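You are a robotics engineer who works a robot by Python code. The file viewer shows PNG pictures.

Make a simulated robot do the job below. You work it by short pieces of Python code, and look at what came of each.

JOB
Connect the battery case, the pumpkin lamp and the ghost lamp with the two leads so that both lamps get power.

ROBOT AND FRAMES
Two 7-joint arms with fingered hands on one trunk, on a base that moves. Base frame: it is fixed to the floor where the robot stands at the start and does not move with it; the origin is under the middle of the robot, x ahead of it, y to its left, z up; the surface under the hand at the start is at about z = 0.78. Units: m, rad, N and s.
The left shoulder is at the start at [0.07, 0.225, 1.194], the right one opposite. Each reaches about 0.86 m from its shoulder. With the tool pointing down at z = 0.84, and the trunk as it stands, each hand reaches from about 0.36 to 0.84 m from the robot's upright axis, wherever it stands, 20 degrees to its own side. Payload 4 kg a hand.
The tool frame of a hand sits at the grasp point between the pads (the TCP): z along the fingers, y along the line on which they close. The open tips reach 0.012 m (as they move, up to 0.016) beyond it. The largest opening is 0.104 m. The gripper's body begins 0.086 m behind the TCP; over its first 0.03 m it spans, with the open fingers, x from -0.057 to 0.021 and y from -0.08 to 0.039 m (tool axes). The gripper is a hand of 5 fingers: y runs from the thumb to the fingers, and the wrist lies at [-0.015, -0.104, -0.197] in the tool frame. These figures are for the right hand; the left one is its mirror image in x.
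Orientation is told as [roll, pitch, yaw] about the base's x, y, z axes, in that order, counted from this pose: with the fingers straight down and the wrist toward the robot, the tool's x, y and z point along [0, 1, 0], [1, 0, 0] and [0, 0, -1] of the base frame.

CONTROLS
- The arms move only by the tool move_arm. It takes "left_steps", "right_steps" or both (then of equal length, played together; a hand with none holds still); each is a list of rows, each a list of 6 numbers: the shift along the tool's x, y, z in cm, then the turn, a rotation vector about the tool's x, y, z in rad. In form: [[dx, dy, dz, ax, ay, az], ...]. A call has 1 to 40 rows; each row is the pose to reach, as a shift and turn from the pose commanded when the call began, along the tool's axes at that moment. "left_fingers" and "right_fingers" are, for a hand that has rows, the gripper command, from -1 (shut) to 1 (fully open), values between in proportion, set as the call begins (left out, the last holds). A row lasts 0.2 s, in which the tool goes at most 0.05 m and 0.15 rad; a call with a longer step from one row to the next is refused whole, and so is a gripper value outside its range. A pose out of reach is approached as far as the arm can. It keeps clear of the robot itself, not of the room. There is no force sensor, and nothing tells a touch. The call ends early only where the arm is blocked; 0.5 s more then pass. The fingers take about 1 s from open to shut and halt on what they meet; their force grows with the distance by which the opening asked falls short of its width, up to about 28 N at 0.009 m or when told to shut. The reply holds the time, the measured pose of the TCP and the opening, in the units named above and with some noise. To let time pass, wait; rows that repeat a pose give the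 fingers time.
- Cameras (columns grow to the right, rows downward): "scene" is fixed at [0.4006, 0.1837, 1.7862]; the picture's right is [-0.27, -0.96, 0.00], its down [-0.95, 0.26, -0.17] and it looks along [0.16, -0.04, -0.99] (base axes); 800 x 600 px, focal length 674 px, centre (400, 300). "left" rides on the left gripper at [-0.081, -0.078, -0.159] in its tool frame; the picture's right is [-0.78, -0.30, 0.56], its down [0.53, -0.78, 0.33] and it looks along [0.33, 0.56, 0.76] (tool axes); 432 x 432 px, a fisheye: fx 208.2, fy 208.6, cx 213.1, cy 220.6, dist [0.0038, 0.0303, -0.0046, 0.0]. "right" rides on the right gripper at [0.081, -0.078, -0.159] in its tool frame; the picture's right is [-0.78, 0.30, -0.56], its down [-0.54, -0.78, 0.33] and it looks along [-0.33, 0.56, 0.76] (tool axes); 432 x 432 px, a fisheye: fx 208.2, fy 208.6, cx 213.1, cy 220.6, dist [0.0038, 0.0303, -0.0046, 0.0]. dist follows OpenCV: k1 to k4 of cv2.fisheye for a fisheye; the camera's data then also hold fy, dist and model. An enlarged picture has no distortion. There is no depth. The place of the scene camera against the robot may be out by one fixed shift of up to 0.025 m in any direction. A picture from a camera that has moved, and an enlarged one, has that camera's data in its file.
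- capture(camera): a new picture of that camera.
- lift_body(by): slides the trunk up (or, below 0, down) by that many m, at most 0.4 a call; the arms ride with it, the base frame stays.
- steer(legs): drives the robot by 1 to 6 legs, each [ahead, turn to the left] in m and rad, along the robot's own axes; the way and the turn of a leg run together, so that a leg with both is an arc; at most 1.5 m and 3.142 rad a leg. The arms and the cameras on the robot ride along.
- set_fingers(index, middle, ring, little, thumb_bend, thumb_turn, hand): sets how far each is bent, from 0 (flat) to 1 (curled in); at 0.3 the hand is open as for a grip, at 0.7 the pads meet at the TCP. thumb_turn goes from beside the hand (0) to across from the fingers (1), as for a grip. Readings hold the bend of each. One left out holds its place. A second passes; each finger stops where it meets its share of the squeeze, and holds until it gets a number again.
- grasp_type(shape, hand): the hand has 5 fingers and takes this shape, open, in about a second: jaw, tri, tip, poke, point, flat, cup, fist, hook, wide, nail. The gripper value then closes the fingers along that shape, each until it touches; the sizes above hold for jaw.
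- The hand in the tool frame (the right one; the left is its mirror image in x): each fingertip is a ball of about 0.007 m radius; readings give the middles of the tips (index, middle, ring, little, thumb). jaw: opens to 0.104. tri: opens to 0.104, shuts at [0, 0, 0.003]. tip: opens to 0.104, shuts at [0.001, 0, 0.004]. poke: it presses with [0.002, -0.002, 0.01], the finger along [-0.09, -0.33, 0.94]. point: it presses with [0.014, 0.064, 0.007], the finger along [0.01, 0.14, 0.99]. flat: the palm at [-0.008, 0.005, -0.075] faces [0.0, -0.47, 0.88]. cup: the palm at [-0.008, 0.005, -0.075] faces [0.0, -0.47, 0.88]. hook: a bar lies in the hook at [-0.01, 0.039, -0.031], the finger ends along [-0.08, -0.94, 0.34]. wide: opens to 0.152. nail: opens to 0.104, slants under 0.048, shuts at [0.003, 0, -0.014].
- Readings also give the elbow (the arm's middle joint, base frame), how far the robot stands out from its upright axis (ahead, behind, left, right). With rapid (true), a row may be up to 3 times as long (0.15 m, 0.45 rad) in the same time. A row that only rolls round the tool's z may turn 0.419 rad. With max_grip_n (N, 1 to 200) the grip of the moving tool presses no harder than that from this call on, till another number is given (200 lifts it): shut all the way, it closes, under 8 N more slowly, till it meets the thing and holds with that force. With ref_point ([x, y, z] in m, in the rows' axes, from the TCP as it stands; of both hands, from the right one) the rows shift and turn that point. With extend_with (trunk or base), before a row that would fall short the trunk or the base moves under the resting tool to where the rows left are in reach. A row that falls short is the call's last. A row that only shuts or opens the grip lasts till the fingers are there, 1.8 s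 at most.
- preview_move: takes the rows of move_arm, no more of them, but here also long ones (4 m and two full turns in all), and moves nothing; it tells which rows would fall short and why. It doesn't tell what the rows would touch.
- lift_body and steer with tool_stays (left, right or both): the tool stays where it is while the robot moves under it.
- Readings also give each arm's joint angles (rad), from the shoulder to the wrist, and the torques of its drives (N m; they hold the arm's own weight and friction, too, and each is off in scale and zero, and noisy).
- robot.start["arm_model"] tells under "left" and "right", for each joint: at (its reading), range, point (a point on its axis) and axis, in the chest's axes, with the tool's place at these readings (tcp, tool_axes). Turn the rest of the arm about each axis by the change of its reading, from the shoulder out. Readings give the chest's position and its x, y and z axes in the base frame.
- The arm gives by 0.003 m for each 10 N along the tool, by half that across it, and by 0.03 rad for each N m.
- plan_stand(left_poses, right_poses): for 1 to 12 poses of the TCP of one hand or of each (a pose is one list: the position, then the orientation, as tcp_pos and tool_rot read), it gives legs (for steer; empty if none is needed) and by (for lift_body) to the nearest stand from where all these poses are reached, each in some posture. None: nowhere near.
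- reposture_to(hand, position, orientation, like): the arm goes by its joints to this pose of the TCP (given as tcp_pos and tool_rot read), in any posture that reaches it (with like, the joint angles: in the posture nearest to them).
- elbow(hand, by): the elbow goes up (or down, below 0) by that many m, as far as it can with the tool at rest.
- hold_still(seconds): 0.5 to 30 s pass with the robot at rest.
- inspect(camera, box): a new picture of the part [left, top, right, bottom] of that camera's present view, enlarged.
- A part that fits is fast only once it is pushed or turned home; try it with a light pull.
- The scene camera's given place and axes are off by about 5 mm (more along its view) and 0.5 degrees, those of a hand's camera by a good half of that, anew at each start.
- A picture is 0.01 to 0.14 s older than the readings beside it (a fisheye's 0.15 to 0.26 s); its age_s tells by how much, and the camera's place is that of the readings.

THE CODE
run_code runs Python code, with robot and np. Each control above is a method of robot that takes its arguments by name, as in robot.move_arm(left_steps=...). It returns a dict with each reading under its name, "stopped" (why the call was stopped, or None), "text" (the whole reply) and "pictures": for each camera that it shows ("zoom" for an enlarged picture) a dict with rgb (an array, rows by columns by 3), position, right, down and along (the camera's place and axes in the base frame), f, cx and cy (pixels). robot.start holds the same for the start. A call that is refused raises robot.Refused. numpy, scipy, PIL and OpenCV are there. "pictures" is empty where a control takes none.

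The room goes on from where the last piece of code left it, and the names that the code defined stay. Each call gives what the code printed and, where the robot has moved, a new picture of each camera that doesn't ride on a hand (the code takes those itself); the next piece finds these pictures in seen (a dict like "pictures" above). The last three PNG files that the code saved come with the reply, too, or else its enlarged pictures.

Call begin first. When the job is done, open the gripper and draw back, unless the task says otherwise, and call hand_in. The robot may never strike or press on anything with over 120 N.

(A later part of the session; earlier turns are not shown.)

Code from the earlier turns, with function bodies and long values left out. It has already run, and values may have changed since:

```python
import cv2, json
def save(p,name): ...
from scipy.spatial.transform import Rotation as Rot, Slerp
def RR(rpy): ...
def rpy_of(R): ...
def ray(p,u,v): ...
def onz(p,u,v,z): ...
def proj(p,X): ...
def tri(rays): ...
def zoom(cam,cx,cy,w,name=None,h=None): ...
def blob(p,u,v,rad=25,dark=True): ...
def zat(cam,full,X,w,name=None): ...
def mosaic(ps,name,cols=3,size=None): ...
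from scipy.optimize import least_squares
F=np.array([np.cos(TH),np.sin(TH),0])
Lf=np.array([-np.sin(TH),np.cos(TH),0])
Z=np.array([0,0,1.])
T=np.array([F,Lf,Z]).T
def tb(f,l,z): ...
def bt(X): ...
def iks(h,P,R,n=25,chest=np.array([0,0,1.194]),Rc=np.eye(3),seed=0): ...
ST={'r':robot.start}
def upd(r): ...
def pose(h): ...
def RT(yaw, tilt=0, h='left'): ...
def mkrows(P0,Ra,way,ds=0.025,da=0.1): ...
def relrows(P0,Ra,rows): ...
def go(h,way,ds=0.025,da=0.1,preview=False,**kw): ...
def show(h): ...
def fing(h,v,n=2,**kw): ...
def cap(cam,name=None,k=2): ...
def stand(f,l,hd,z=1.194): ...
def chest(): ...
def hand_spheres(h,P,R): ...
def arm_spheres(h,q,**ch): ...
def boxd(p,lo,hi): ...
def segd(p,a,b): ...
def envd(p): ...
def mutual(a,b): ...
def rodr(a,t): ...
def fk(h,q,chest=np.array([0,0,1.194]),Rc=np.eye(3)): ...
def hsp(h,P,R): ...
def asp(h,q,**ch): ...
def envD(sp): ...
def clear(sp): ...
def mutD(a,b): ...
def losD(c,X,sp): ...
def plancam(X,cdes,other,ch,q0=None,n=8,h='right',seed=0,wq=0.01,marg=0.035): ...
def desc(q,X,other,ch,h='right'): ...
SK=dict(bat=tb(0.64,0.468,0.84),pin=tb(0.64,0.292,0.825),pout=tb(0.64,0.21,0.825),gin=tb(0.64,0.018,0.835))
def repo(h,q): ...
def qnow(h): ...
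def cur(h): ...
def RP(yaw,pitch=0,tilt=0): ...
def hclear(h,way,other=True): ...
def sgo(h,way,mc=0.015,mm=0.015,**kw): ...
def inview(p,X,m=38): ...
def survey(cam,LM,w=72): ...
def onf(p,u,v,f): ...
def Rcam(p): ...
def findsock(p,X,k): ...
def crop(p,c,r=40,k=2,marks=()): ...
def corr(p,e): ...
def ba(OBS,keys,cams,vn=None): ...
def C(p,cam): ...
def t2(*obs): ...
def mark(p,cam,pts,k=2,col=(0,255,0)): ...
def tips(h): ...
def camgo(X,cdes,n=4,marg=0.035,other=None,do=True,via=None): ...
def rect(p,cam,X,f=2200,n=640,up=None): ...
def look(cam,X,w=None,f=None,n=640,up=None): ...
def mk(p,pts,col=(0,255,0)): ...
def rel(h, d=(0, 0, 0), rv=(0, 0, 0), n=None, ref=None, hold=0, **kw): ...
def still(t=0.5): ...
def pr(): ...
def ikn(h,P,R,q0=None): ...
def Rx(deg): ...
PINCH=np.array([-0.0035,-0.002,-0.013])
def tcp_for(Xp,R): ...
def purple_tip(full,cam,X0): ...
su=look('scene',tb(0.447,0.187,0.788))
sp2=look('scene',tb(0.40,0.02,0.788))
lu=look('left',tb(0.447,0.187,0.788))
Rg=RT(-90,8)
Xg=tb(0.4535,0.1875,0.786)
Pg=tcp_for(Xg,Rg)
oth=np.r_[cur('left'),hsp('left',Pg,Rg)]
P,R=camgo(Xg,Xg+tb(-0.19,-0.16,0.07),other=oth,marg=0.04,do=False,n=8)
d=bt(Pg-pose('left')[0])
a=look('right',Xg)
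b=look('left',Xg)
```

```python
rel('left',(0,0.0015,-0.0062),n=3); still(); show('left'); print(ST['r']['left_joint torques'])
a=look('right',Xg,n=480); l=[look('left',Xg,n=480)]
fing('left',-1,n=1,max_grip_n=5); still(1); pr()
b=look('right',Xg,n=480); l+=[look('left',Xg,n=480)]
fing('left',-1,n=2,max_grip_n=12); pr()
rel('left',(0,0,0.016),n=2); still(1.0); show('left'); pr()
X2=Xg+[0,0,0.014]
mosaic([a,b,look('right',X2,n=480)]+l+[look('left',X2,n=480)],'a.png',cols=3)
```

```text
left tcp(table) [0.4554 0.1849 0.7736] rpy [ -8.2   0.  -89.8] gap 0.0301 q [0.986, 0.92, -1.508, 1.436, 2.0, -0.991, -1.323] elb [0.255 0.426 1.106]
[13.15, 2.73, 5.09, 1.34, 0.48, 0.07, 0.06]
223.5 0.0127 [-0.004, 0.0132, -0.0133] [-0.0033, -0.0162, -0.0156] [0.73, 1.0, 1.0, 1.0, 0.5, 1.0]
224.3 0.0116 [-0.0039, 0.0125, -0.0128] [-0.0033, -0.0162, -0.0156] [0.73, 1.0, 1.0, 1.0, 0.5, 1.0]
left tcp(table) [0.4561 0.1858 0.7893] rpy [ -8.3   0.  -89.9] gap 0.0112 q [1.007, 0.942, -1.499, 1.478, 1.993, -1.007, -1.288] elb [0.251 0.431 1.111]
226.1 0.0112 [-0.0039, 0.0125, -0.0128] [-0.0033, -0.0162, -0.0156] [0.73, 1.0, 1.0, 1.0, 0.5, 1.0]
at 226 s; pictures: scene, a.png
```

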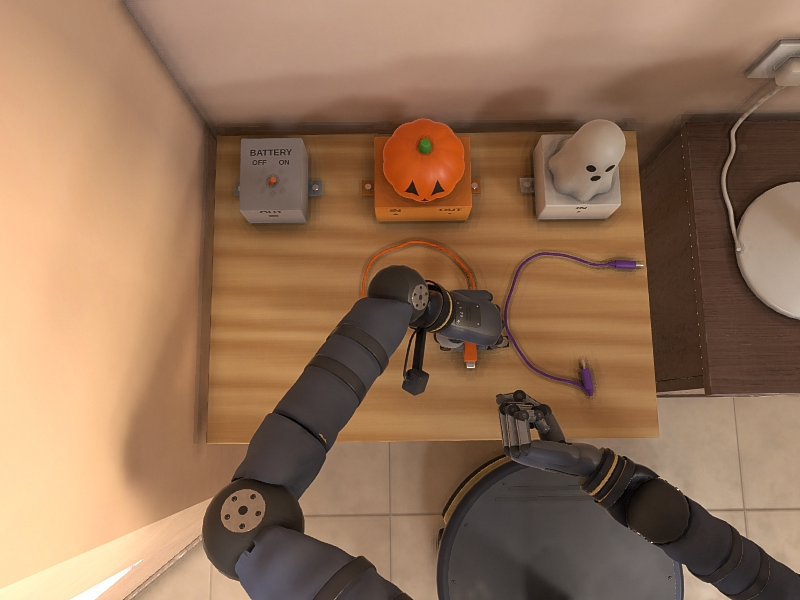

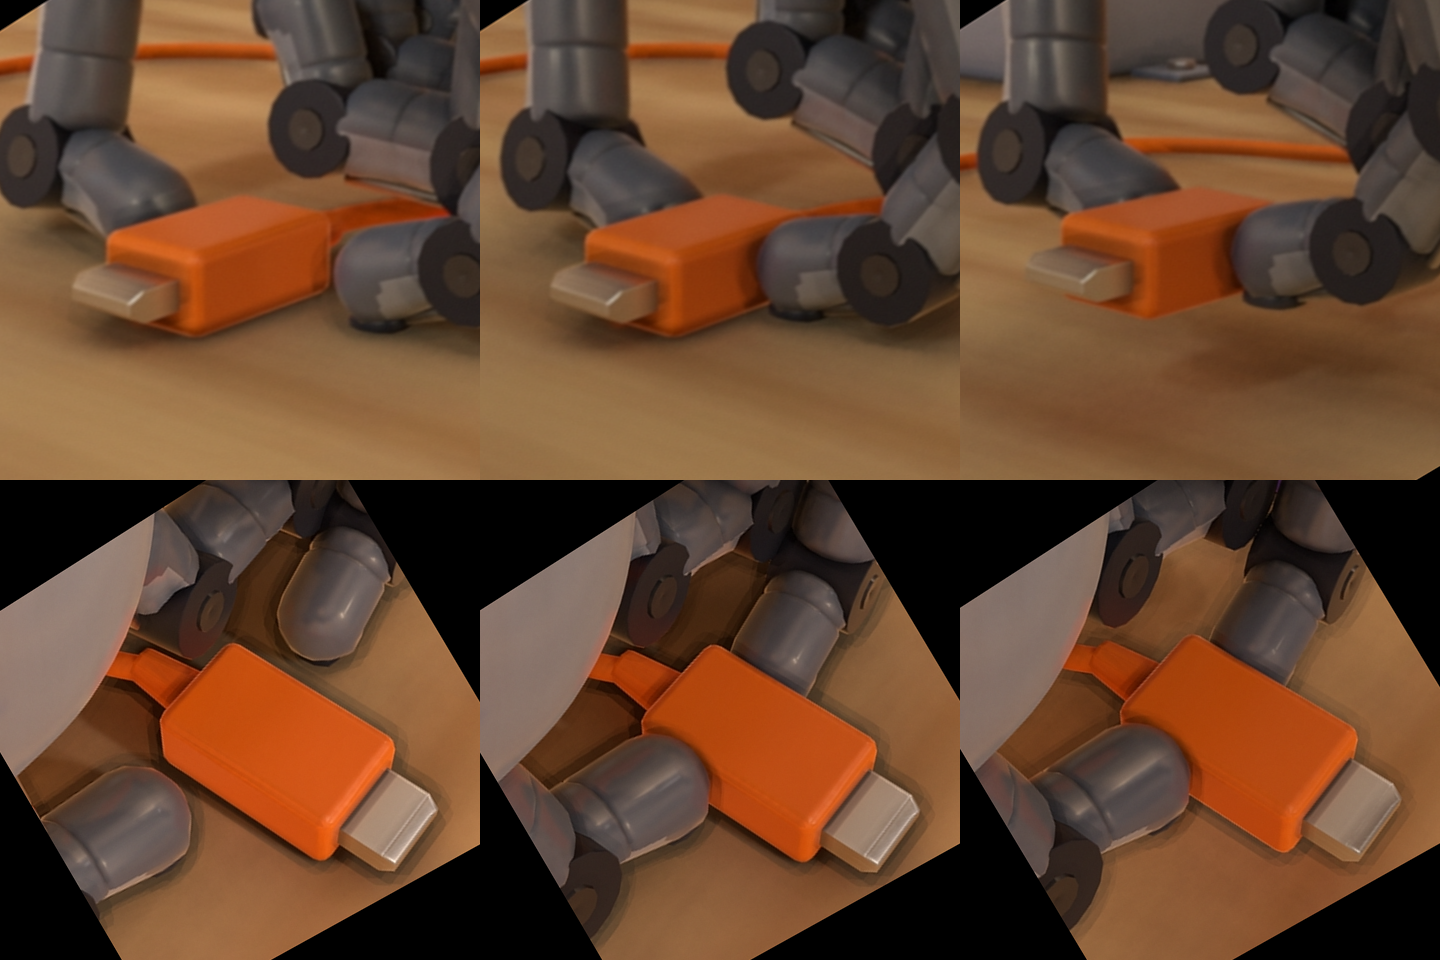

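```python
fing('left',-1,n=2,max_grip_n=16)
P,R=pose('right'); sgo('right',[(P+tb(-0.04,-0.14,0.02),Rot.from_euler('z',-20,degrees=True).as_matrix()@R)]); show('right')
def W(f,l,z,yaw,tilt=8,roll=0):
    R=Rx(roll)@RT(yaw,tilt); return (tcp_for(tb(f,l,z),R),R)
way=[W(0.46,0.20,0.90,-88),W(0.50,0.27,1.02,-45),W(0.51,0.35,1.04,0)]
print(hclear('left',way)); sgo('left',way,ds=0.012,da=0.07,mc=-0.01); still(); show('left'); pr()
a=cap('right'); b=cap('left'); mosaic([a['rgb'][::-1,::-1],b],'a.png',cols=2,size=648)
```

```text
right tcp(table) [0.3567 0.01   0.947 ] rpy [-86.9   1.1  87.6] gap 0.096 q [-0.574, 0.023, -0.759, 2.215, -0.412, -0.234, -1.517] elb [-0.09  -0.269  0.938]
((0.035, 'table', 6), np.float64(0.155))
left tcp(table) [0.5118 0.3511 1.0278] rpy [-8.  -0.2 -0. ] gap 0.0111 q [1.346, 1.504, -1.344, 1.93, 1.377, -0.937, 0.525] elb [0.116 0.503 1.218]
236.1 0.0111 [-0.0028, 0.0126, -0.013] [-0.0039, -0.0162, -0.0142] [0.73, 1.0, 1.0, 1.0, 0.5, 1.0]
at 236 s; pictures: scene, a.png
```

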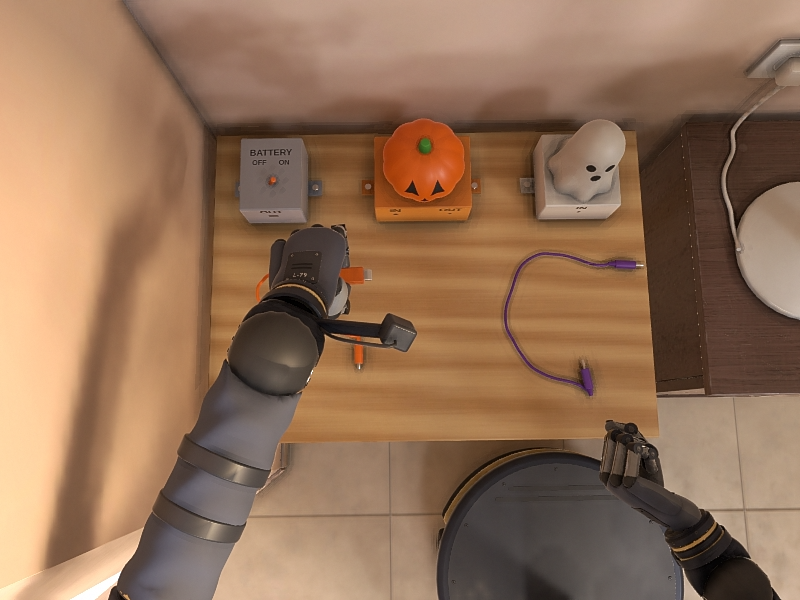

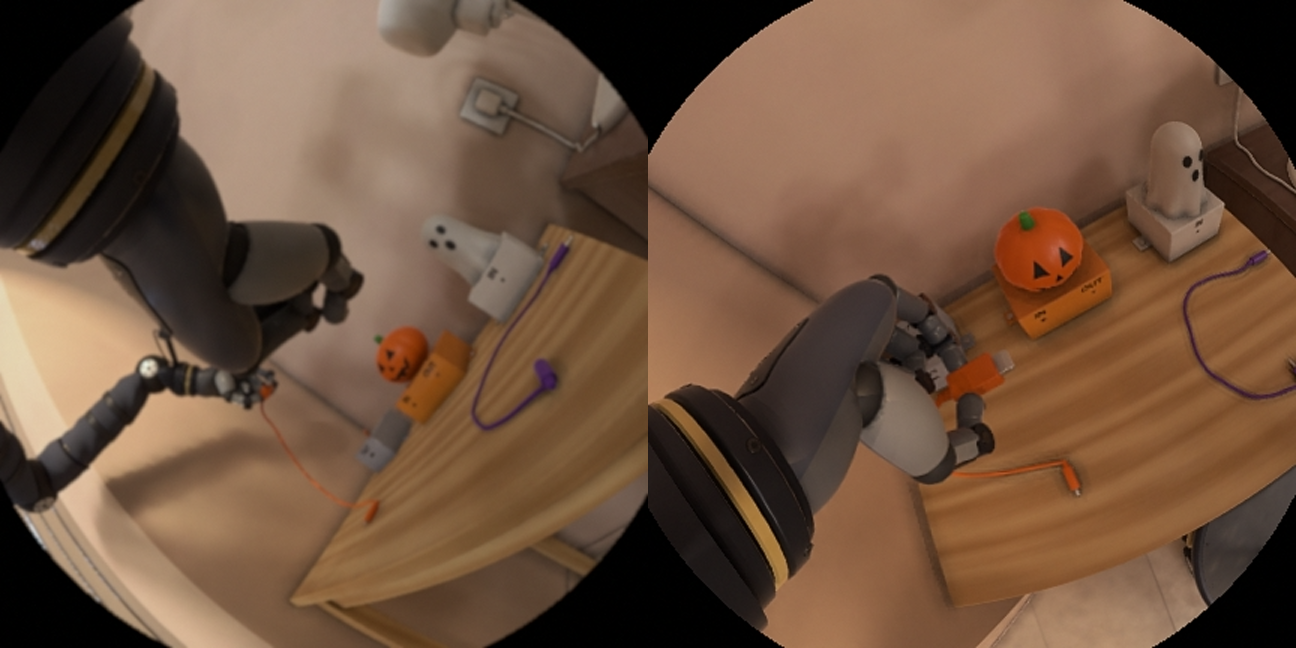

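```python
sgo('left',[W(0.50,0.30,1.06,0)],ds=0.008)
upd(robot.lift_body(by=0.15)); 
sgo('left',[W(0.50,0.28,1.235,0),W(0.565,0.235,1.235,0)],ds=0.005); still(3); show('left'); show('right'); pr()
P,R=camgo(tb(0.53,0.31,0.85),tb(0.33,-0.08,1.02),marg=0.06,n=3)
a=look('right',tb(0.55,0.31,0.85),w=110,f=1000); b=cap('left'); s=look('scene',tb(0.55,0.31,0.82),w=200,f=3000)
mosaic([a,b,s],'a.png',cols=3,size=600)
```

```text
left tcp(table) [0.5653 0.2355 1.2234] rpy [-8.1 -0.2  0. ] gap 0.0111 q [1.499, 1.166, -1.351, 1.913, 1.234, -1.168, 0.836] elb [0.222 0.471 1.366]
right tcp(table) [0.3578 0.0103 1.0976] rpy [-87.    1.1  87.5] gap 0.096 q [-0.578, 0.016, -0.757, 2.211, -0.405, -0.23, -1.531] elb [-0.095 -0.268  1.087]
249.6 0.0111 [-0.0026, 0.0126, -0.0131] [-0.0037, -0.0161, -0.0142] [0.73, 1.0, 1.0, 1.0, 0.5, 1.0]
0.0005   q [-0.1   0.05 -0.82  1.93 -0.47 -0.4  -1.79] cam [ 0.33 -0.08  1.02] tcp [0.46 0.05 1.09] wr [ 0.26 -0.06  1.1 ] elb [ 0.05 -0.28  1.04] v [ 0.07 -0.56  0.82] (0.163, 'cab', 0) mut 0.218 los 0.326
((0.163, 'cab', 0), np.float64(0.218))
right tcp(table) [0.4616 0.0467 1.0832] rpy [-108.5   32.5   86.5] gap 0.096 q [-0.106, 0.056, -0.822, 1.93, -0.494, -0.393, -1.765] elb [ 0.053 -0.278  1.041]
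(0.163, 'cab', 0) 0.222
at 252 s; pictures: scene, a.png
```

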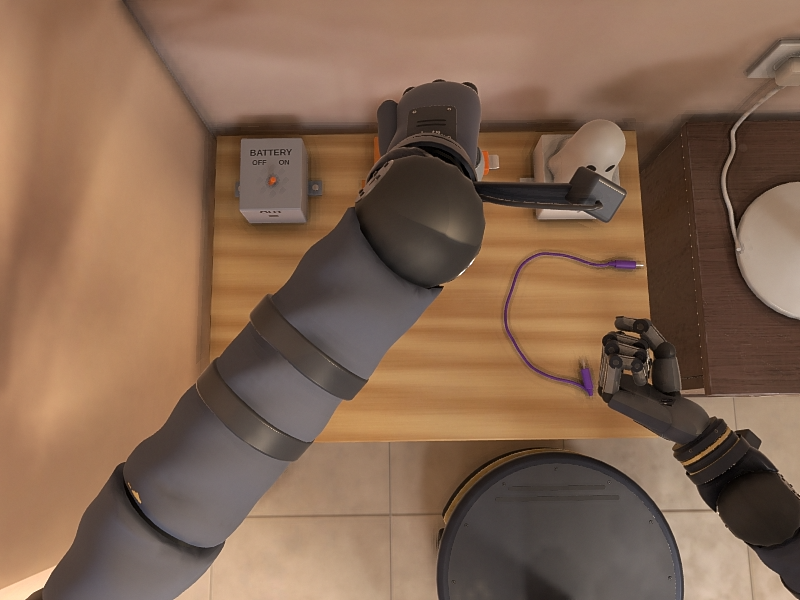

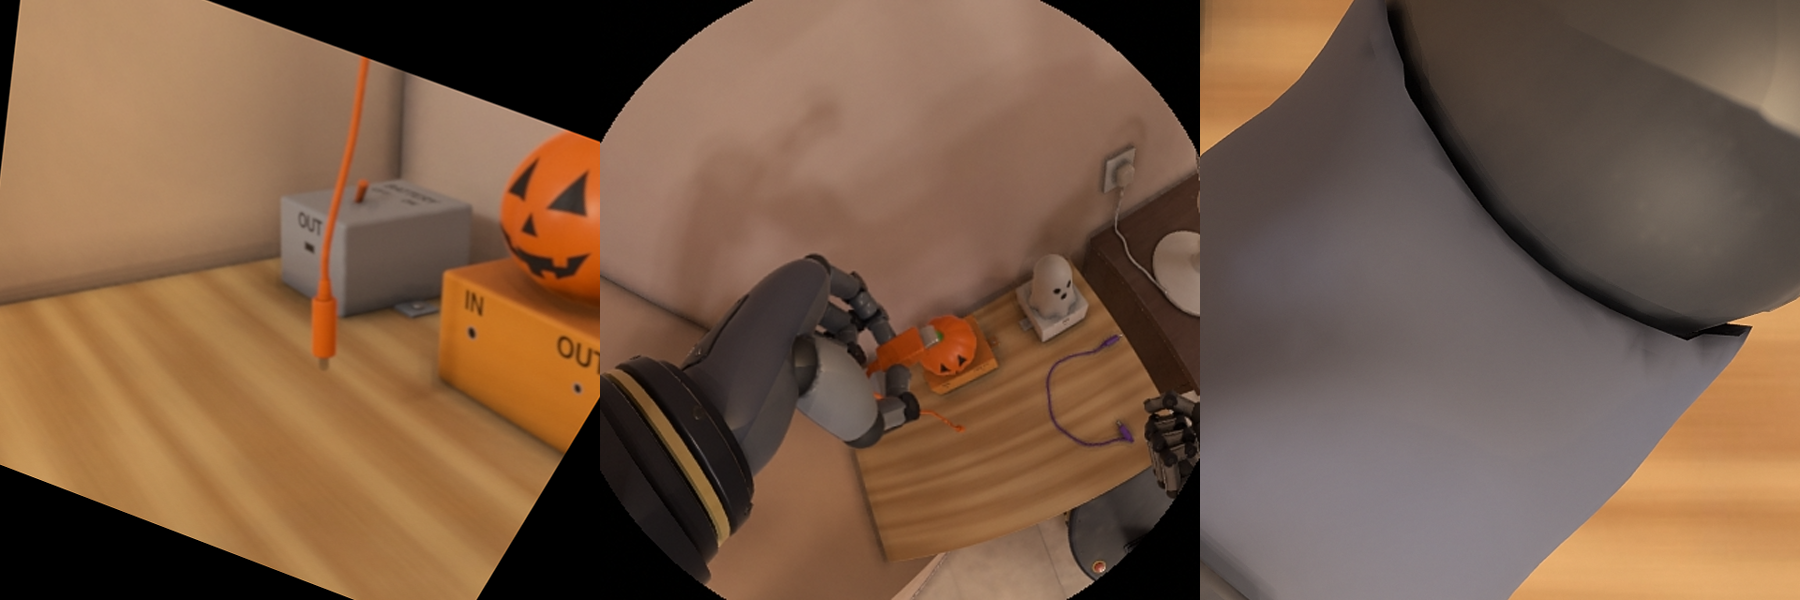

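```python
X,e=tri([ray(a,324*640/600,370*640/600),ray(C(b,'left'),(960-600)*432/600,429*432/600)]); print(bt(X),e)
Xv=tb(0.52,0.31,0.82)
sgo('left',[W(0.565,0.235,1.19,0)],ds=0.005); still(); a=look('right',Xv,w=110,f=1100)
sgo('left',[W(0.535,0.235,1.165,0),W(0.50,0.24,1.125,5)],ds=0.005); still(); b=look('right',Xv,w=110,f=1100)
sgo('left',[W(0.48,0.28,1.08,25)],ds=0.007); still(); c=look('right',Xv,w=110,f=1100); show('left')
mosaic([a,b,c],'a.png',cols=3,size=600)
```

```text
[0.5607 0.3035 0.8108] [0.00014711061297890038, 0.00014711061297864348]
left tcp(table) [0.4813 0.2833 1.0655] rpy [-8.   0.2 25. ] gap 0.0111 q [1.161, 1.351, -1.517, 2.185, 0.637, -1.114, 1.574] elb [0.158 0.491 1.337]
at 263 s; pictures: scene, a.png
```

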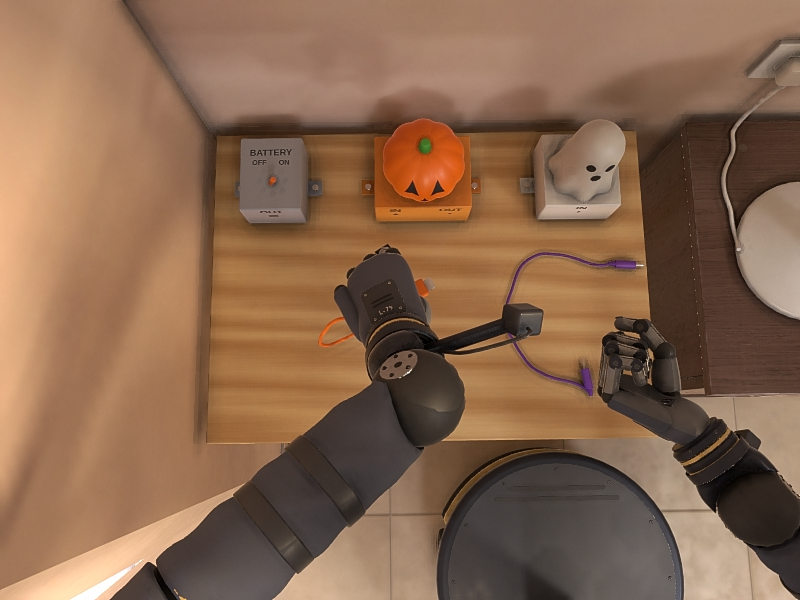

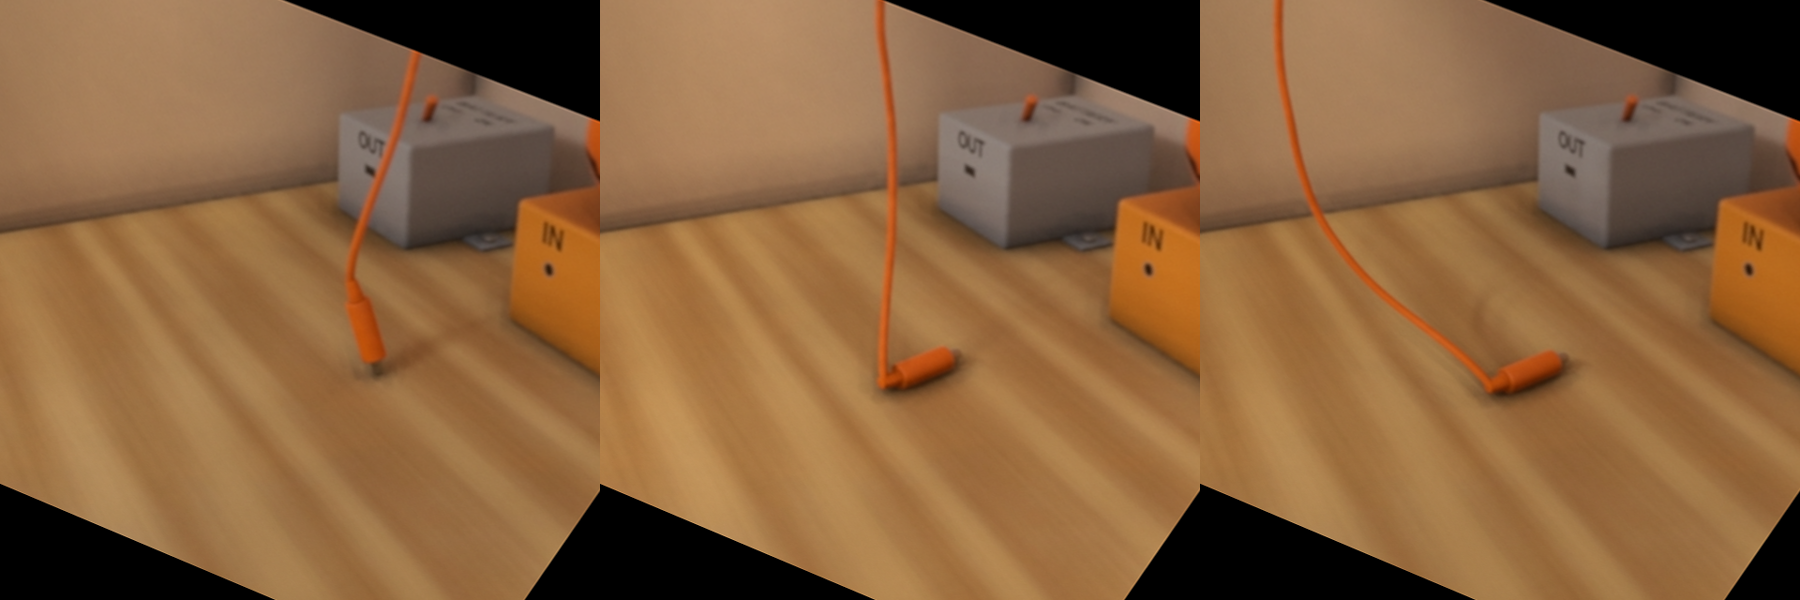

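```python
P,R=pose('right'); sgo('right',[(P+[0,0,0.08],R)])
sgo('left',[W(0.50,0.38,1.05,65)],ds=0.01,da=0.07)
s=cur('right').copy(); s[:,2]-=0.19; print(clear(s),ST['r']['chest position'])
upd(robot.lift_body(by=-0.09))
sgo('left',[W(0.54,0.45,0.97,90)],ds=0.01,da=0.07)
upd(robot.lift_body(by=-0.09)); show('left'); print(ST['r']['chest position'])
sgo('left',[W(0.59,0.4705,0.82,90)],ds=0.01,da=0.07); still(); show('left'); show('right'); pr()
Xb=SK['bat']
oth=np.r_[cur('left'),hsp('left',pose('left')[0]+0.035*F,pose('left')[1])]
P,R=camgo(Xb-0.01*F,Xb+tb(-0.14,-0.24,0.06),other=oth,marg=0.03,do=False,n=8)
```

```text
(0.06, 'cab', 0) [-0.0071, -0.0496, 1.3729]
left tcp(table) [0.5392 0.452  0.8647] rpy [-7.9  0.3 89.8] gap 0.0111 q [1.185, 1.138, -1.464, 1.595, 0.778, -1.548, 2.166] elb [0.218 0.467 1.139]
[-0.008, -0.0505, 1.193]
left tcp(table) [0.5858 0.472  0.807 ] rpy [-8.1 -0.1 90.4] gap 0.0111 q [1.119, 0.96, -1.466, 1.244, 0.738, -1.379, 2.101] elb [0.259 0.434 1.106]
right tcp(table) [0.4629 0.0465 0.9847] rpy [-108.6   32.5   86.5] gap 0.096 q [0.01, 0.047, -0.883, 2.122, -0.38, -0.679, -1.84] elb [ 0.093 -0.274  0.863]
277.9 0.0111 [-0.0026, 0.0126, -0.0131] [-0.0028, -0.0161, -0.0135] [0.73, 1.0, 1.0, 1.0, 0.5, 1.0]
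0.078   q [ 0.9  -0.36 -1.56  0.86 -0.27  0.21 -1.52] cam [0.502 0.179 0.886] tcp [0.46 0.36 0.93] wr [0.41 0.15 0.93] elb [ 0.31 -0.14  1.01] v [-0.56 -0.31  0.77] (0.074, 'table', 0) mut 0.03 los -0.005
((0.068, 'cab', 0), np.float64(0.03))
at 278 s; pictures: scene
```

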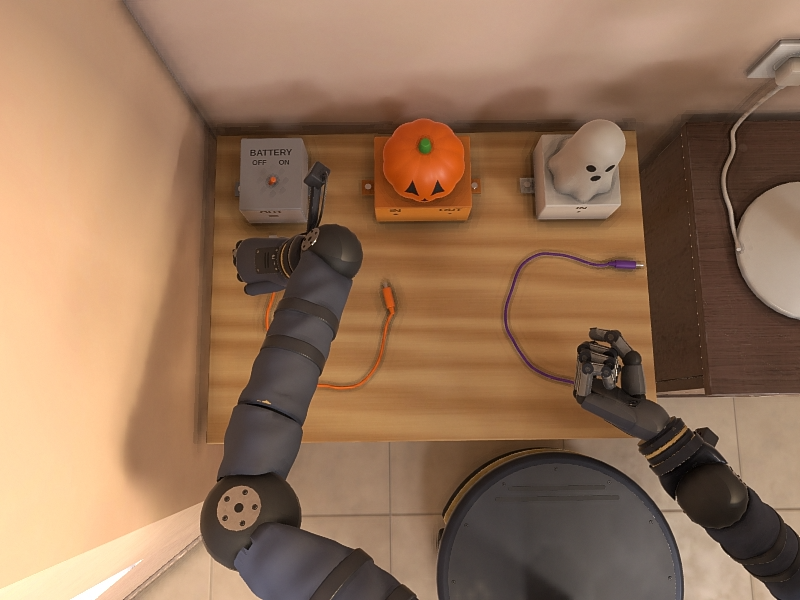

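```python
print(go('right',[(P,R)],preview=True)['text'])
sgo('right',[(P,R)]); still(); show('right'); print(clear(cur('right')),mutD(cur('right'),cur('left')).min())
Xm=Xb-0.025*F
a=look('right',Xm,n=720,f=2400); b=look('left',Xm,n=720,f=1500,w=90); mosaic([mk(a,[Xb]),mk(b,[Xb])],'a.png',cols=2)
```

```text
right hand would fall short: row 13 (row 13: the arm would meet the robot's body; short by 0.019 m and 0.052 rad; the last pose is in reach with the trunk moved by -0.05 m; with extend_with the robot looks for a place from which the rows are in reach)
right fingertips at the last pose, as now bent (base frame): [[0.51, 0.189, 0.905], [0.499, 0.194, 0.914], [0.483, 0.194, 0.92], [0.471, 0.195, 0.924], [0.539, 0.226, 0.897]]
short by 0.019621563662732735 clock: 281.0
left_tcp_pos: [0.6861, 0.3083, 0.8072]
left_tool_rot: [-0.142, -0.002, 1.322]
left_finger_gap: 0.0111
left_shape: nail
left_bend: [0.73, 1.0, 1.0, 1.0, 0.5, 1.0]
left_fingertips: [[-0.0026, 0.0126, -0.0131], [0.0083, -0.0029, -0.0579], [0.0247, -0.0043, -0.0661], [0.0372, -0.0049, -0.0714], [-0.0028, -0.0161, -0.0135]]
left_joint angles: [1.119, 0.962, -1.466, 1.246, 0.738, -1.379, 2.
right tcp(table) [0.4606 0.345  0.9309] rpy [-132.9   50.5  118.7] gap 0.096 q [0.92, -0.283, -1.599, 1.005, 0.079, 0.106, -1.792] elb [ 0.324 -0.165  1.003]
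(0.073, 'table', 0) 0.036917846491449476
at 281 s; pictures: scene, a.png
```

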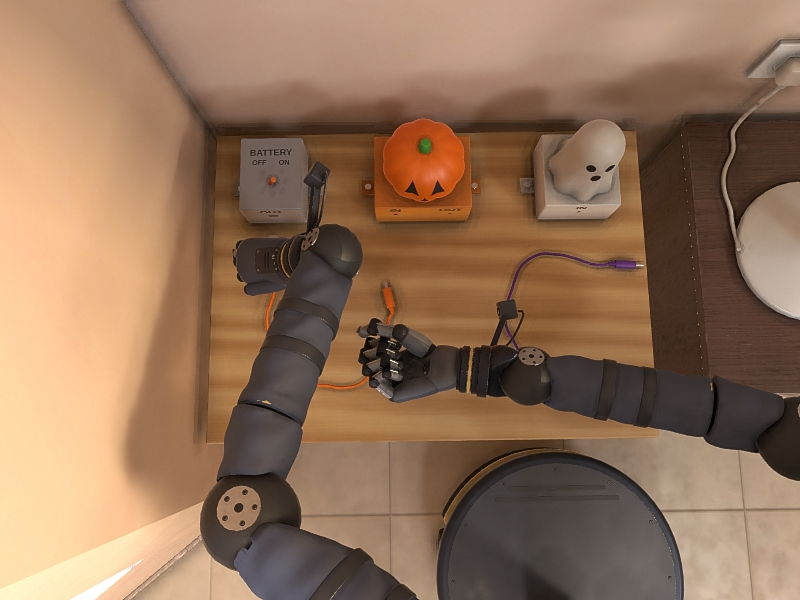

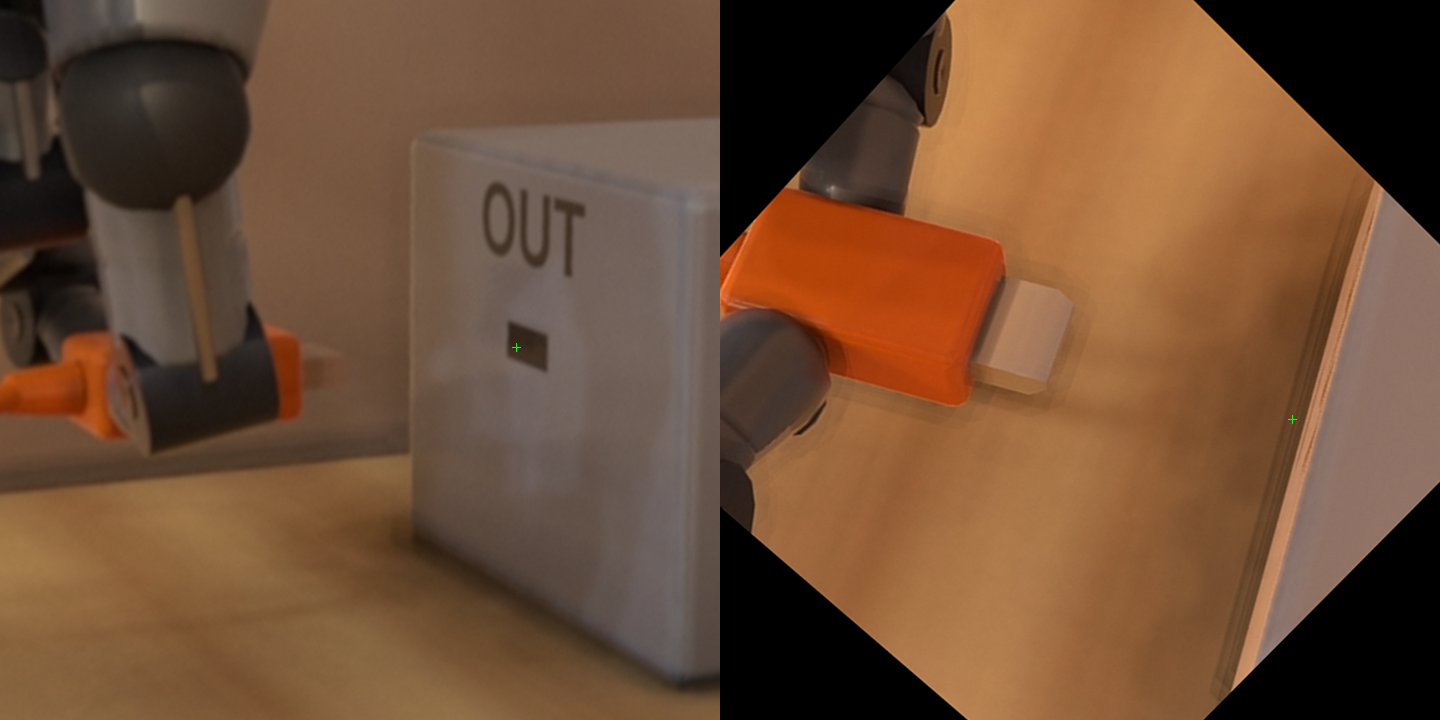

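```python
from scipy.spatial import ConvexHull
from scipy.ndimage import map_coordinates
def projN(p,X):
    c=(X-p['position'])@Rcam(p); return np.c_[p['f']*c[:,0]/c[:,2]+p['cx'],p['f']*c[:,1]/c[:,2]+p['cy']],c[:,2]
ang=np.linspace(0,2*np.pi,48,endpoint=False)
def ring(x,r): return np.c_[np.full(48,x),r*np.cos(ang),r*np.sin(ang)]
def body_pts(kind,dm):
    # plug frame: origin at body front centre, x along the pin
    if kind=='usb':
        L,w,h,r=dm; return np.array([[x,y,z] for x in(-r,-L+r) for y in(-w/2+r,w/2-r) for z in(-h/2+r,h/2-r)]),r
    L,d,_,r=dm; return np.r_[ring(-r,d/2-r),ring(-L+r,d/2-r)],r
def pin_pts(kind):
    if kind=='usb': return np.array([[x,y*w,z*h] for x,w,h in[(0,0.006,0.00225),(0.007,0.006,0.00225),(0.009,0.005,0.0012)] for y in(-1,1) for z in(-1,1)])
    if kind=='jack': return np.r_[ring(0,0.00175),ring(0.0118,0.00175),ring(0.0138,0.0007)]
    return np.r_[ring(0,0.00275),ring(0.007,0.00275),ring(0.009,0.0017)]
PINL=dict(usb=0.009,jack=0.0138,barrel=0.009)
DIM=dict(usb=np.array([0.030,0.0186,0.012,0.0015]),jack=np.array([0.030,0.012,0.012,0.0003]),barrel=np.array([0.030,0.012,0.012,0.0003]))
def outline(p,pts,r,step=5):
    uv,z=projN(p,pts); rr=r*p['f']/z
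    q=(uv[:,None]+rr[:,None,None]*np.c_[np.cos(ang),np.sin(ang)][None]).reshape(-1,2) if r>0 else uv
    h=q[ConvexHull(q).vertices]; e=np.roll(h,-1,0)-h; l=np.linalg.norm(e,axis=1); s=np.r_[0,np.cumsum(l)]
    ss=np.arange(0,s[-1],step); i=np.searchsorted(s,ss,'right')-1
    return h[i]+e[i]*((ss-s[i])/l[i])[:,None],np.c_[e[i,1],-e[i,0]]/l[i][:,None]
def score(rgb,kind):
    R,G,B=[rgb[...,i].astype(float)+3 for i in range(3)]
    return (0.53-G/R)/0.12 if kind!='jack' else ((np.minimum(R,B)-G)/(R+G+B)*3-0.22)/0.22
def edges(p,kind,P,R,dm,rng=10):
    pts,r=body_pts(kind,dm); q,n=outline(p,P+pts@R.T,r); t=np.arange(-rng-5,rng+5.01,0.5)
    S=q[:,None]+t[None,:,None]*n[:,None]
    col=np.stack([map_coordinates(cv2.GaussianBlur(p['rgb'][...,c].astype(float),(0,0),1),[S[...,1],S[...,0]],order=1) for c in range(3)],-1)
    sc=score(col,kind); out=[]
    for k in range(len(q)):
        s=sc[k]; idx=[j for j in range(10,len(t)-11) if s[j]>0>=s[j+1] and s[j-8]>0.3 and s[j+9]<-0.3 and col[k,j+9].sum()>40]
        if not idx: continue
        j=min(idx,key=lambda j:abs(t[j])); a=col[k,j-9]; b=col[k,j+10]; w=(col[k,j-9:j+11]-b)@(a-b)/((a-b)@(a-b))
        c=[m for m in range(19) if w[m]>=0.5>w[m+1]]
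        if not c: continue
        m=min(c,key=lambda m:abs(m-9)); tt_=t[j-9+m]+0.5*(w[m]-0.5)/(w[m]-w[m+1]); out.append(np.r_[q[k]+tt_*n[k],n[k]])
    return np.array(out).reshape(-1,4)
def anchor(p,k,uv=None):
    # turn the camera a little so that socket k falls on its blob
    if uv is None:
        b=findsock(p,SK[k],k); uv=b[1]
    o,d=ray(p,*uv); t=SK[k]-o; t/=np.linalg.norm(t); Q=Rot.from_rotvec(np.cross(d,t)).as_matrix(); q=dict(p)
    for n in('right','down','along'): q[n]=Q@p[n]
    q['shift']=np.linalg.norm(np.cross(d,t))*np.linalg.norm(SK[k]-o); return q
def fitplug(views,kind,P,R,dims=False,its=(22,12,6,4),free=()):
    dm=DIM[kind].copy(); off=np.zeros((len(views),2))
    def shifted(p,o): q=dict(p); q['position']=p['position']+o[0]*p['right']+o[1]*p['down']; return q
    for rng in its:
        E=[edges(shifted(p,o),kind,P,R,dm,rng) for p,o in zip(views,off)]
        def un(x): return P+x[:3],R@Rot.from_rotvec(x[3:6]).as_matrix(),DIM[kind]+np.r_[x[6:9],0],x[9:].reshape(-1,2)
        def res(x):
            Pn,Rn,d,of=un(x); pts,r=body_pts(kind,d); X=Pn+pts@Rn.T; o=[]
            for p,e,f_ in zip(views,E,of):
                uv,z=projN(shifted(p,f_),X); sup=(e[:,2:]@uv.T+r*p['f']/z[None]).max(1)
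                o.append(((e[:,:2]*e[:,2:]).sum(1)-sup)*z.mean()/p['f']/0.00015)
            o=np.concatenate(o); o=np.sign(o)*np.sqrt(np.log1p(o**2))
            return np.r_[o,x[:3]/0.005,x[3:6]/[0.1 if kind=='usb' else 0.001,0.1,0.1],x[6:9]/(0.0004 if dims else 0.00001),np.concatenate([f_/(0.001 if i in free else 0.00005) for i,f_ in enumerate(of)])]
        s=least_squares(res,np.r_[np.zeros(6),dm[:3]-DIM[kind][:3],off.ravel()],x_scale=np.r_[[0.001]*3,[0.05]*3,[0.001]*(3+2*len(views))]); P,R,dm,off=un(s.x)
    cov=np.sqrt(np.diag(np.linalg.inv(s.jac.T@s.jac)))
    ims=[]
    for p,e,o in zip(views,E,off):
        p=shifted(p,o); im=p['rgb'].copy(); pts,r=body_pts(kind,dm)
        for q,col in [(outline(p,P+pts@R.T,r,7)[0],(0,255,255)),(outline(p,P+pin_pts(kind)@R.T,0,7)[0],(0,255,255)),(e[:,:2],(0,255,0))]:
            for u,v in q: cv2.circle(im,(int(round(u)),int(round(v))),1,col,-1)
        ims.append(im)
    print('n',[len(e) for e in E],'dims',dm,'sd mm',(cov[:3]*1000).round(2),'deg',np.degrees(cov[3:6]).round(1),'off',(off*1000).round(1).tolist())
    return P,R,dm,ims
def report(P,R,kind,k):
    tip=P+R[:,0]*PINL[kind]; e=Rot.from_matrix(T.T@R).as_euler('xyz',degrees=True)
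    print('tip - socket (f,l,z) mm',(bt(tip-SK[k])*1000).round(2),'roll,pitch(down+),yaw',e.round(1))
rel('left',(-0.035,0,0),n=4); still(); show('left')
Xm=Xb-0.04*F
vr=look('right',Xm,n=800,f=2000,w=80); vl=look('left',Xm+[0,0,0.0],n=800,f=1250,w=116)
mosaic([mk(vr,[Xb]),mk(vl,[Xb])],'a.png',cols=2)
```

```text
left tcp(table) [0.5526 0.4726 0.8077] rpy [-7.7 -0.2 90.3] gap 0.0111 q [1.117, 1.061, -1.506, 1.408, 0.745, -1.403, 2.169] elb [0.237 0.453 1.115]
at 283 s; pictures: scene, a.png
```

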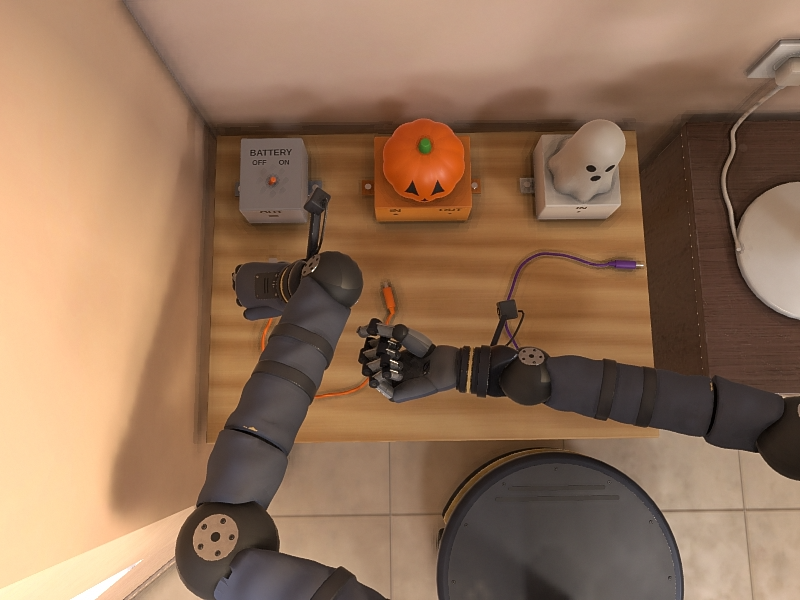

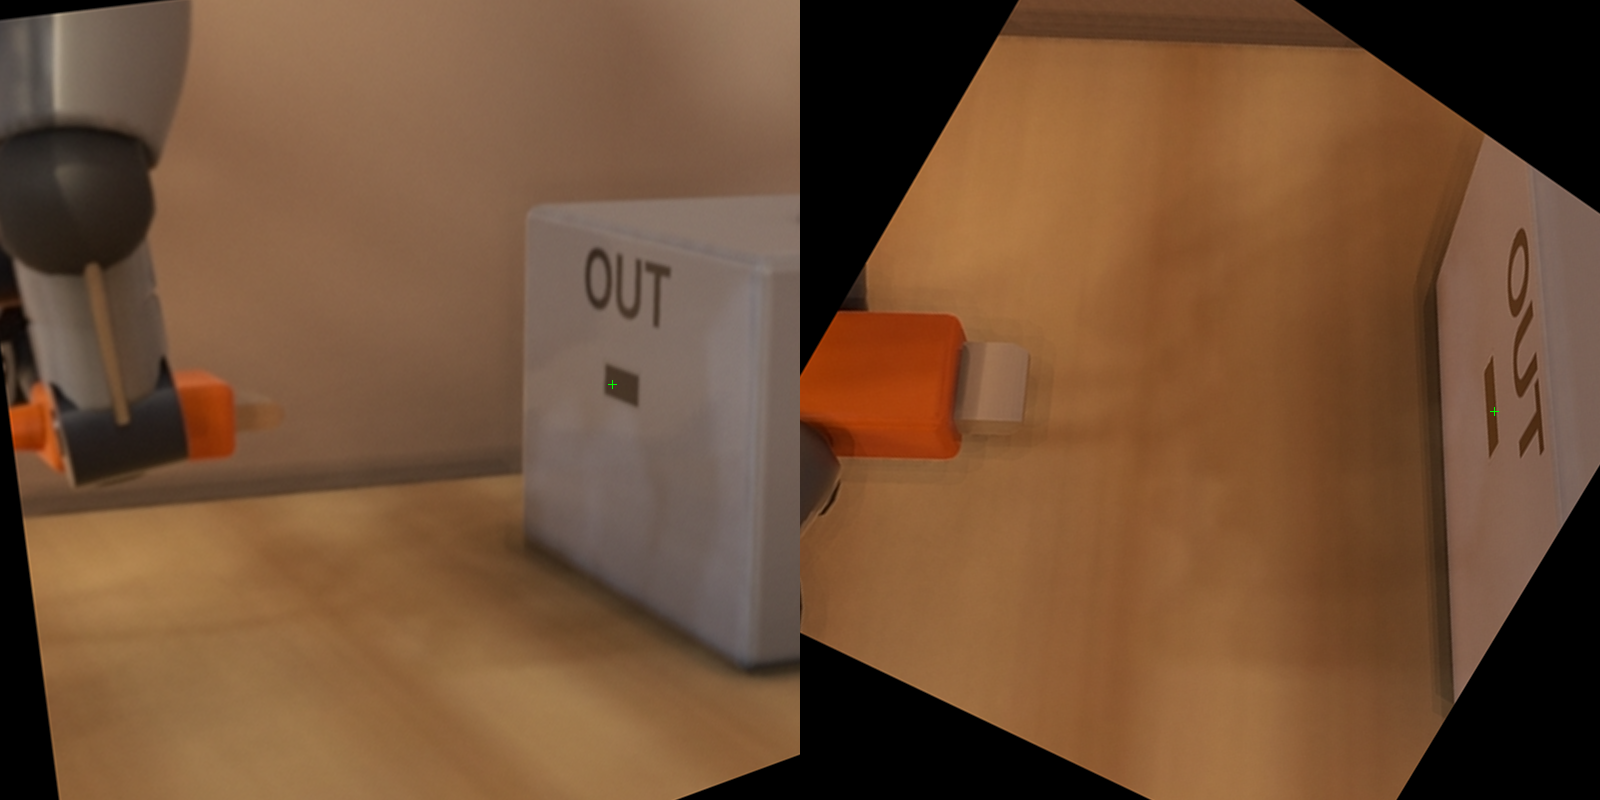

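```python
def pair(cam,k,Xp,n=640,span=0.06,uv=None):
    full=cap(cam); ds=np.linalg.norm(SK[k]-full['position']); dp=np.linalg.norm(Xp-full['position'])
    s=look(cam,SK[k],n=320,f=1400 if cam!='scene' else 5000); p=look(cam,Xp,n=n,f=dp*n/span,w=72 if cam!='left' else 80)
    b=findsock(s,SK[k],k) if uv is None else (0,np.array(uv),0)
    if b is None: print(cam,'socket not found'); p['anch']=False; return p,s
    o,d=ray(s,*b[1]); t=SK[k]-o; t/=np.linalg.norm(t); Q=Rot.from_rotvec(np.cross(d,t)).as_matrix()
    for v in (p,s):
        for a in('right','down','along'): v[a]=Q@v[a]
    print(cam,'anchor mm',round(np.linalg.norm(np.cross(d,t))*ds*1000,2),'area',round(b[2],2)); p['anch']=True
    return p,s
def guess():
    P,R=pose('left'); Rp=R@np.array([[-np.cos(np.radians(8)),0,np.sin(np.radians(8))],[0,1,0],[-np.sin(np.radians(8)),0,-np.cos(np.radians(8))]]).T
    return P+R@PINCH+Rp[:,0]*0.019,Rp
Pp,Rp=guess(); print(bt(Pp),T.T@Rp,np.linalg.det(Rp))
vr,sr=pair('right','bat',Pp-0.008*F); vl,sl=pair('left','bat',Pp-0.008*F)
Pp,Rp,dm,ims=fitplug([vr,vl],'usb',Pp,Rp,its=(30,20,12,6,4)); report(Pp,Rp,'usb','bat')
mosaic(ims+[mk(sr,[Xb]),mk(sl,[Xb])],'a.png',cols=2)
```

```text
[0.5733 0.4707 0.821 ] [[ 1.     -0.0047  0.0046]
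 [ 0.0047  1.     -0.003 ]
 [-0.0046  0.003   1.    ]] 1.0
right anchor mm 1.71 area 1.18
left socket not found
n [15, 29] dims [0.03   0.0186 0.012  0.0015] sd mm [0.19 0.22 0.25] deg [1.8 1.3 0.7] off [[0.0, 0.0], [-0.0, -0.0]]
tip - socket (f,l,z) mm [-66.51   1.24  -0.2 ] roll,pitch(down+),yaw [0.1 3.5 1.7]
at 283 s; pictures: a.png
```

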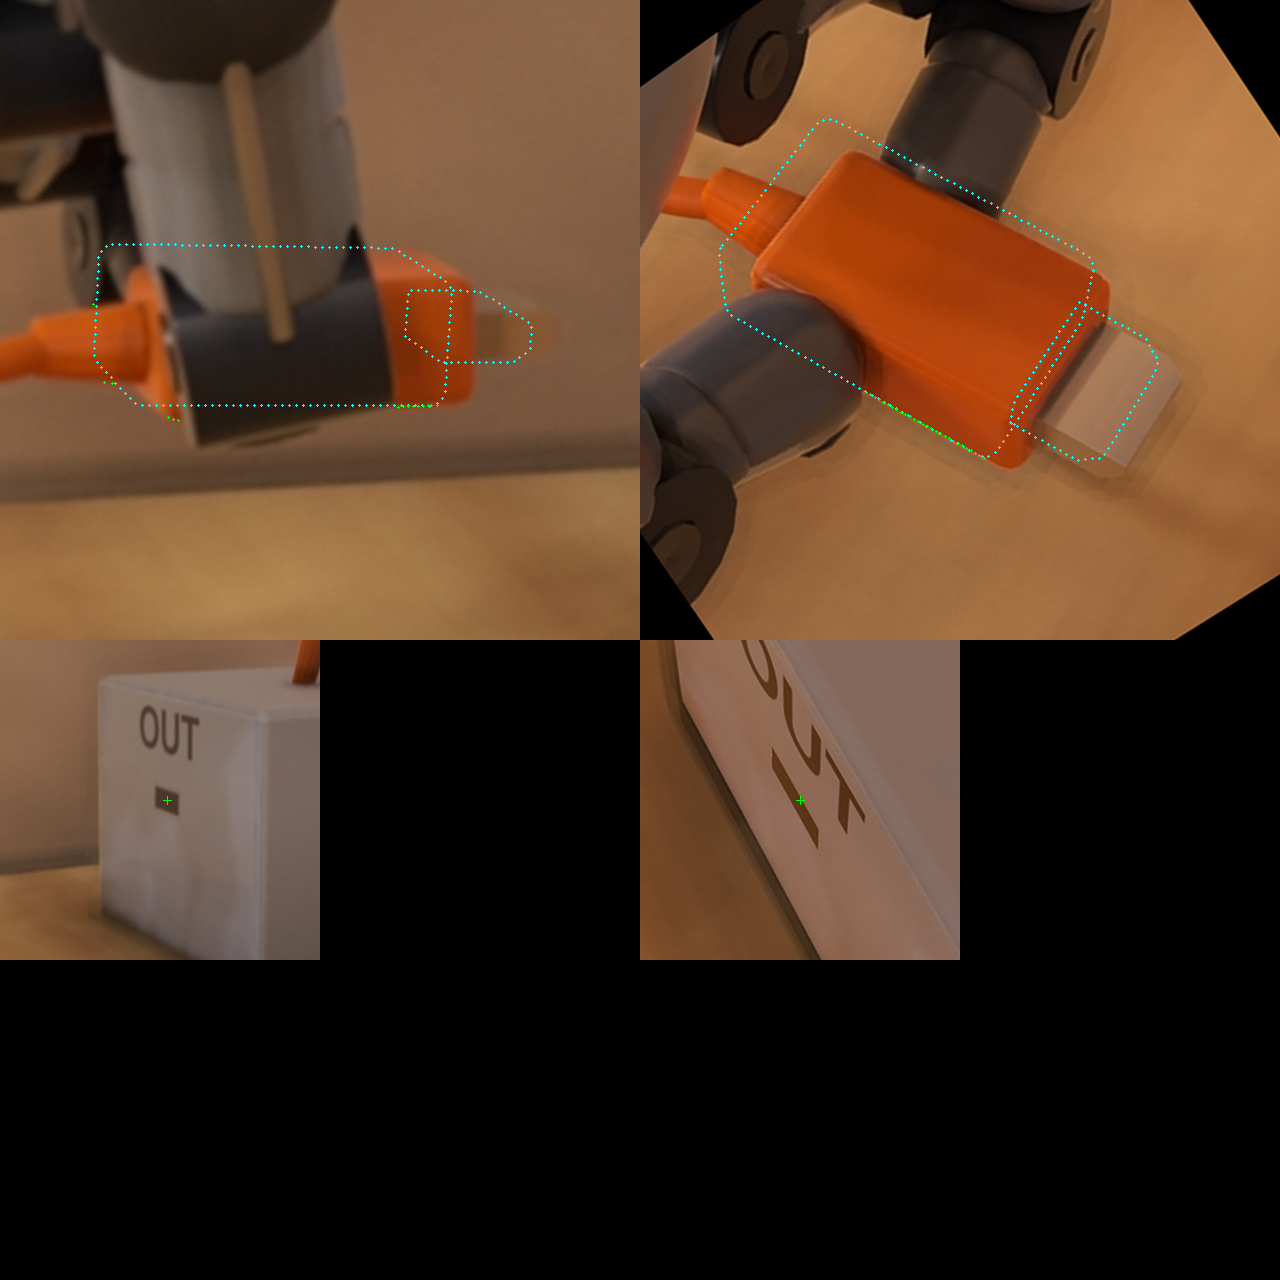

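```python
def findsock(p,X,k,rad=70):
    u,v=proj(p,X); H,W=p['rgb'].shape[:2]
    if not(8<u<W-8 and 8<v<H-8): return None
    g=cv2.GaussianBlur(p['rgb'][:,:,0].astype(np.float32),(0,0),0.7)
    w,hh=dict(bat=(0.0132,0.0056),pin=(0.00665,0.00665),pout=(0.0047,0.0047),gin=(0.0047,0.0047))[k]
    a=proj(p,X+Lf*w/2)-proj(p,X-Lf*w/2); b=proj(p,X+Z*hh/2)-proj(p,X-Z*hh/2)
    area=abs(a[0]*b[1]-a[1]*b[0])*(1 if k=='bat' else np.pi/4)
    x0,y0=max(0,int(u)-rad),max(0,int(v)-rad); win=g[y0:int(v)+rad,x0:int(u)+rad]
    c=g[max(0,int(v)-30):int(v)+30,max(0,int(u)-30):int(u)+30]
    bg=np.median(c); lo=np.percentile(c,0.7); m=(win<(bg+lo)/2).astype(np.uint8)
    n,lab,st,ce=cv2.connectedComponentsWithStats(m); best=None
    for i in range(1,n):
        if not 0.55*area<st[i,4]<1.6*area: continue
        if st[i,0]==0 or st[i,1]==0 or st[i,0]+st[i,2]>=m.shape[1] or st[i,1]+st[i,3]>=m.shape[0]: continue
        c=ce[i]+[x0,y0]; d=np.linalg.norm(c-[u,v])
        if d<30 and (best is None or d<best[0]): best=(d,c,st[i,4]/area)
    return best
def fitplug(views,kind,P,R,dims=False,its=(35,25,15,8,5,4),free=()):
    dm=DIM[kind].copy(); off=np.zeros((len(views),2))
    def shifted(p,o): q=dict(p); q['position']=p['position']+o[0]*p['right']+o[1]*p['down']; return q
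    for rng in its:
        E=[edges(shifted(p,o),kind,P,R,dm,rng) for p,o in zip(views,off)]; sg=max(0.00012,rng*0.00004)
        def un(x): return P+x[:3],R@Rot.from_rotvec(x[3:6]).as_matrix(),DIM[kind]+np.r_[x[6:9],0],x[9:].reshape(-1,2)
        def res(x):
            Pn,Rn,d,of=un(x); pts,r=body_pts(kind,d); X=Pn+pts@Rn.T; o=[]
            for p,e,f_ in zip(views,E,of):
                uv,z=projN(shifted(p,f_),X); sup=(e[:,2:]@uv.T+r*p['f']/z[None]).max(1)
                o.append(((e[:,:2]*e[:,2:]).sum(1)-sup)*z.mean()/p['f']/sg)
            o=np.concatenate(o); o=o*np.sqrt(np.log1p(o**2+1e-12)/(o**2+1e-12))
            return np.r_[o,x[:3]/0.005,x[3:6]/[0.05 if kind=='usb' else 0.001,0.1,0.1],x[6:9]/(0.0004 if dims else 0.00001),np.concatenate([f_/(0.001 if i in free else 0.00005) for i,f_ in enumerate(of)])]
        s=least_squares(res,np.r_[np.zeros(6),dm[:3]-DIM[kind][:3],off.ravel()],x_scale=np.r_[[0.001]*3,[0.05]*3,[0.001]*(3+2*len(views))]); P,R,dm,off=un(s.x)
    cov=np.sqrt(np.diag(np.linalg.inv(s.jac.T@s.jac)))
    ims=[]
    for p,e,o in zip(views,E,off):
        p=shifted(p,o); im=p['rgb'].copy(); pts,r=body_pts(kind,dm)
        for q,col in [(outline(p,P+pts@R.T,r,9)[0],(0,255,255)),(outline(p,P+pin_pts(kind)@R.T,0,9)[0],(0,255,255)),(e[:,:2],(0,255,0))]:
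            for u,v in q: cv2.circle(im,(int(round(u)),int(round(v))),1,col,-1)
        ims.append(im)
    print('n',[len(e) for e in E],'dims',dm,'sd mm',(cov[:3]*1000).round(2),'deg',np.degrees(cov[3:6]).round(1),'off',(off*1000).round(1).tolist())
    return P,R,dm,ims
Pp,Rp=guess(); Pp=Pp+0.002*F; Rp=Rp@Rot.from_euler('y',-5,degrees=True).as_matrix()
vr,sr=pair('right','bat',Pp-0.008*F); vl,sl=pair('left','bat',Pp-0.008*F)
Pp,Rp,dm,ims=fitplug([vr,vl],'usb',Pp,Rp,dims=True); report(Pp,Rp,'usb','bat')
mosaic(ims,'a.png',cols=2,size=800)
```

```text
right anchor mm 1.71 area 1.0
left anchor mm 0.69 area 0.95
n [40, 115] dims [0.0298 0.0174 0.0116 0.0015] sd mm [0.06 0.11 0.16] deg [0.9 0.3 0.3] off [[0.0, 0.0], [-0.0, -0.0]]
tip - socket (f,l,z) mm [-63.58  -0.42   1.32] roll,pitch(down+),yaw [-2.  -4.9 -1.8]
at 283 s; pictures: a.png
```

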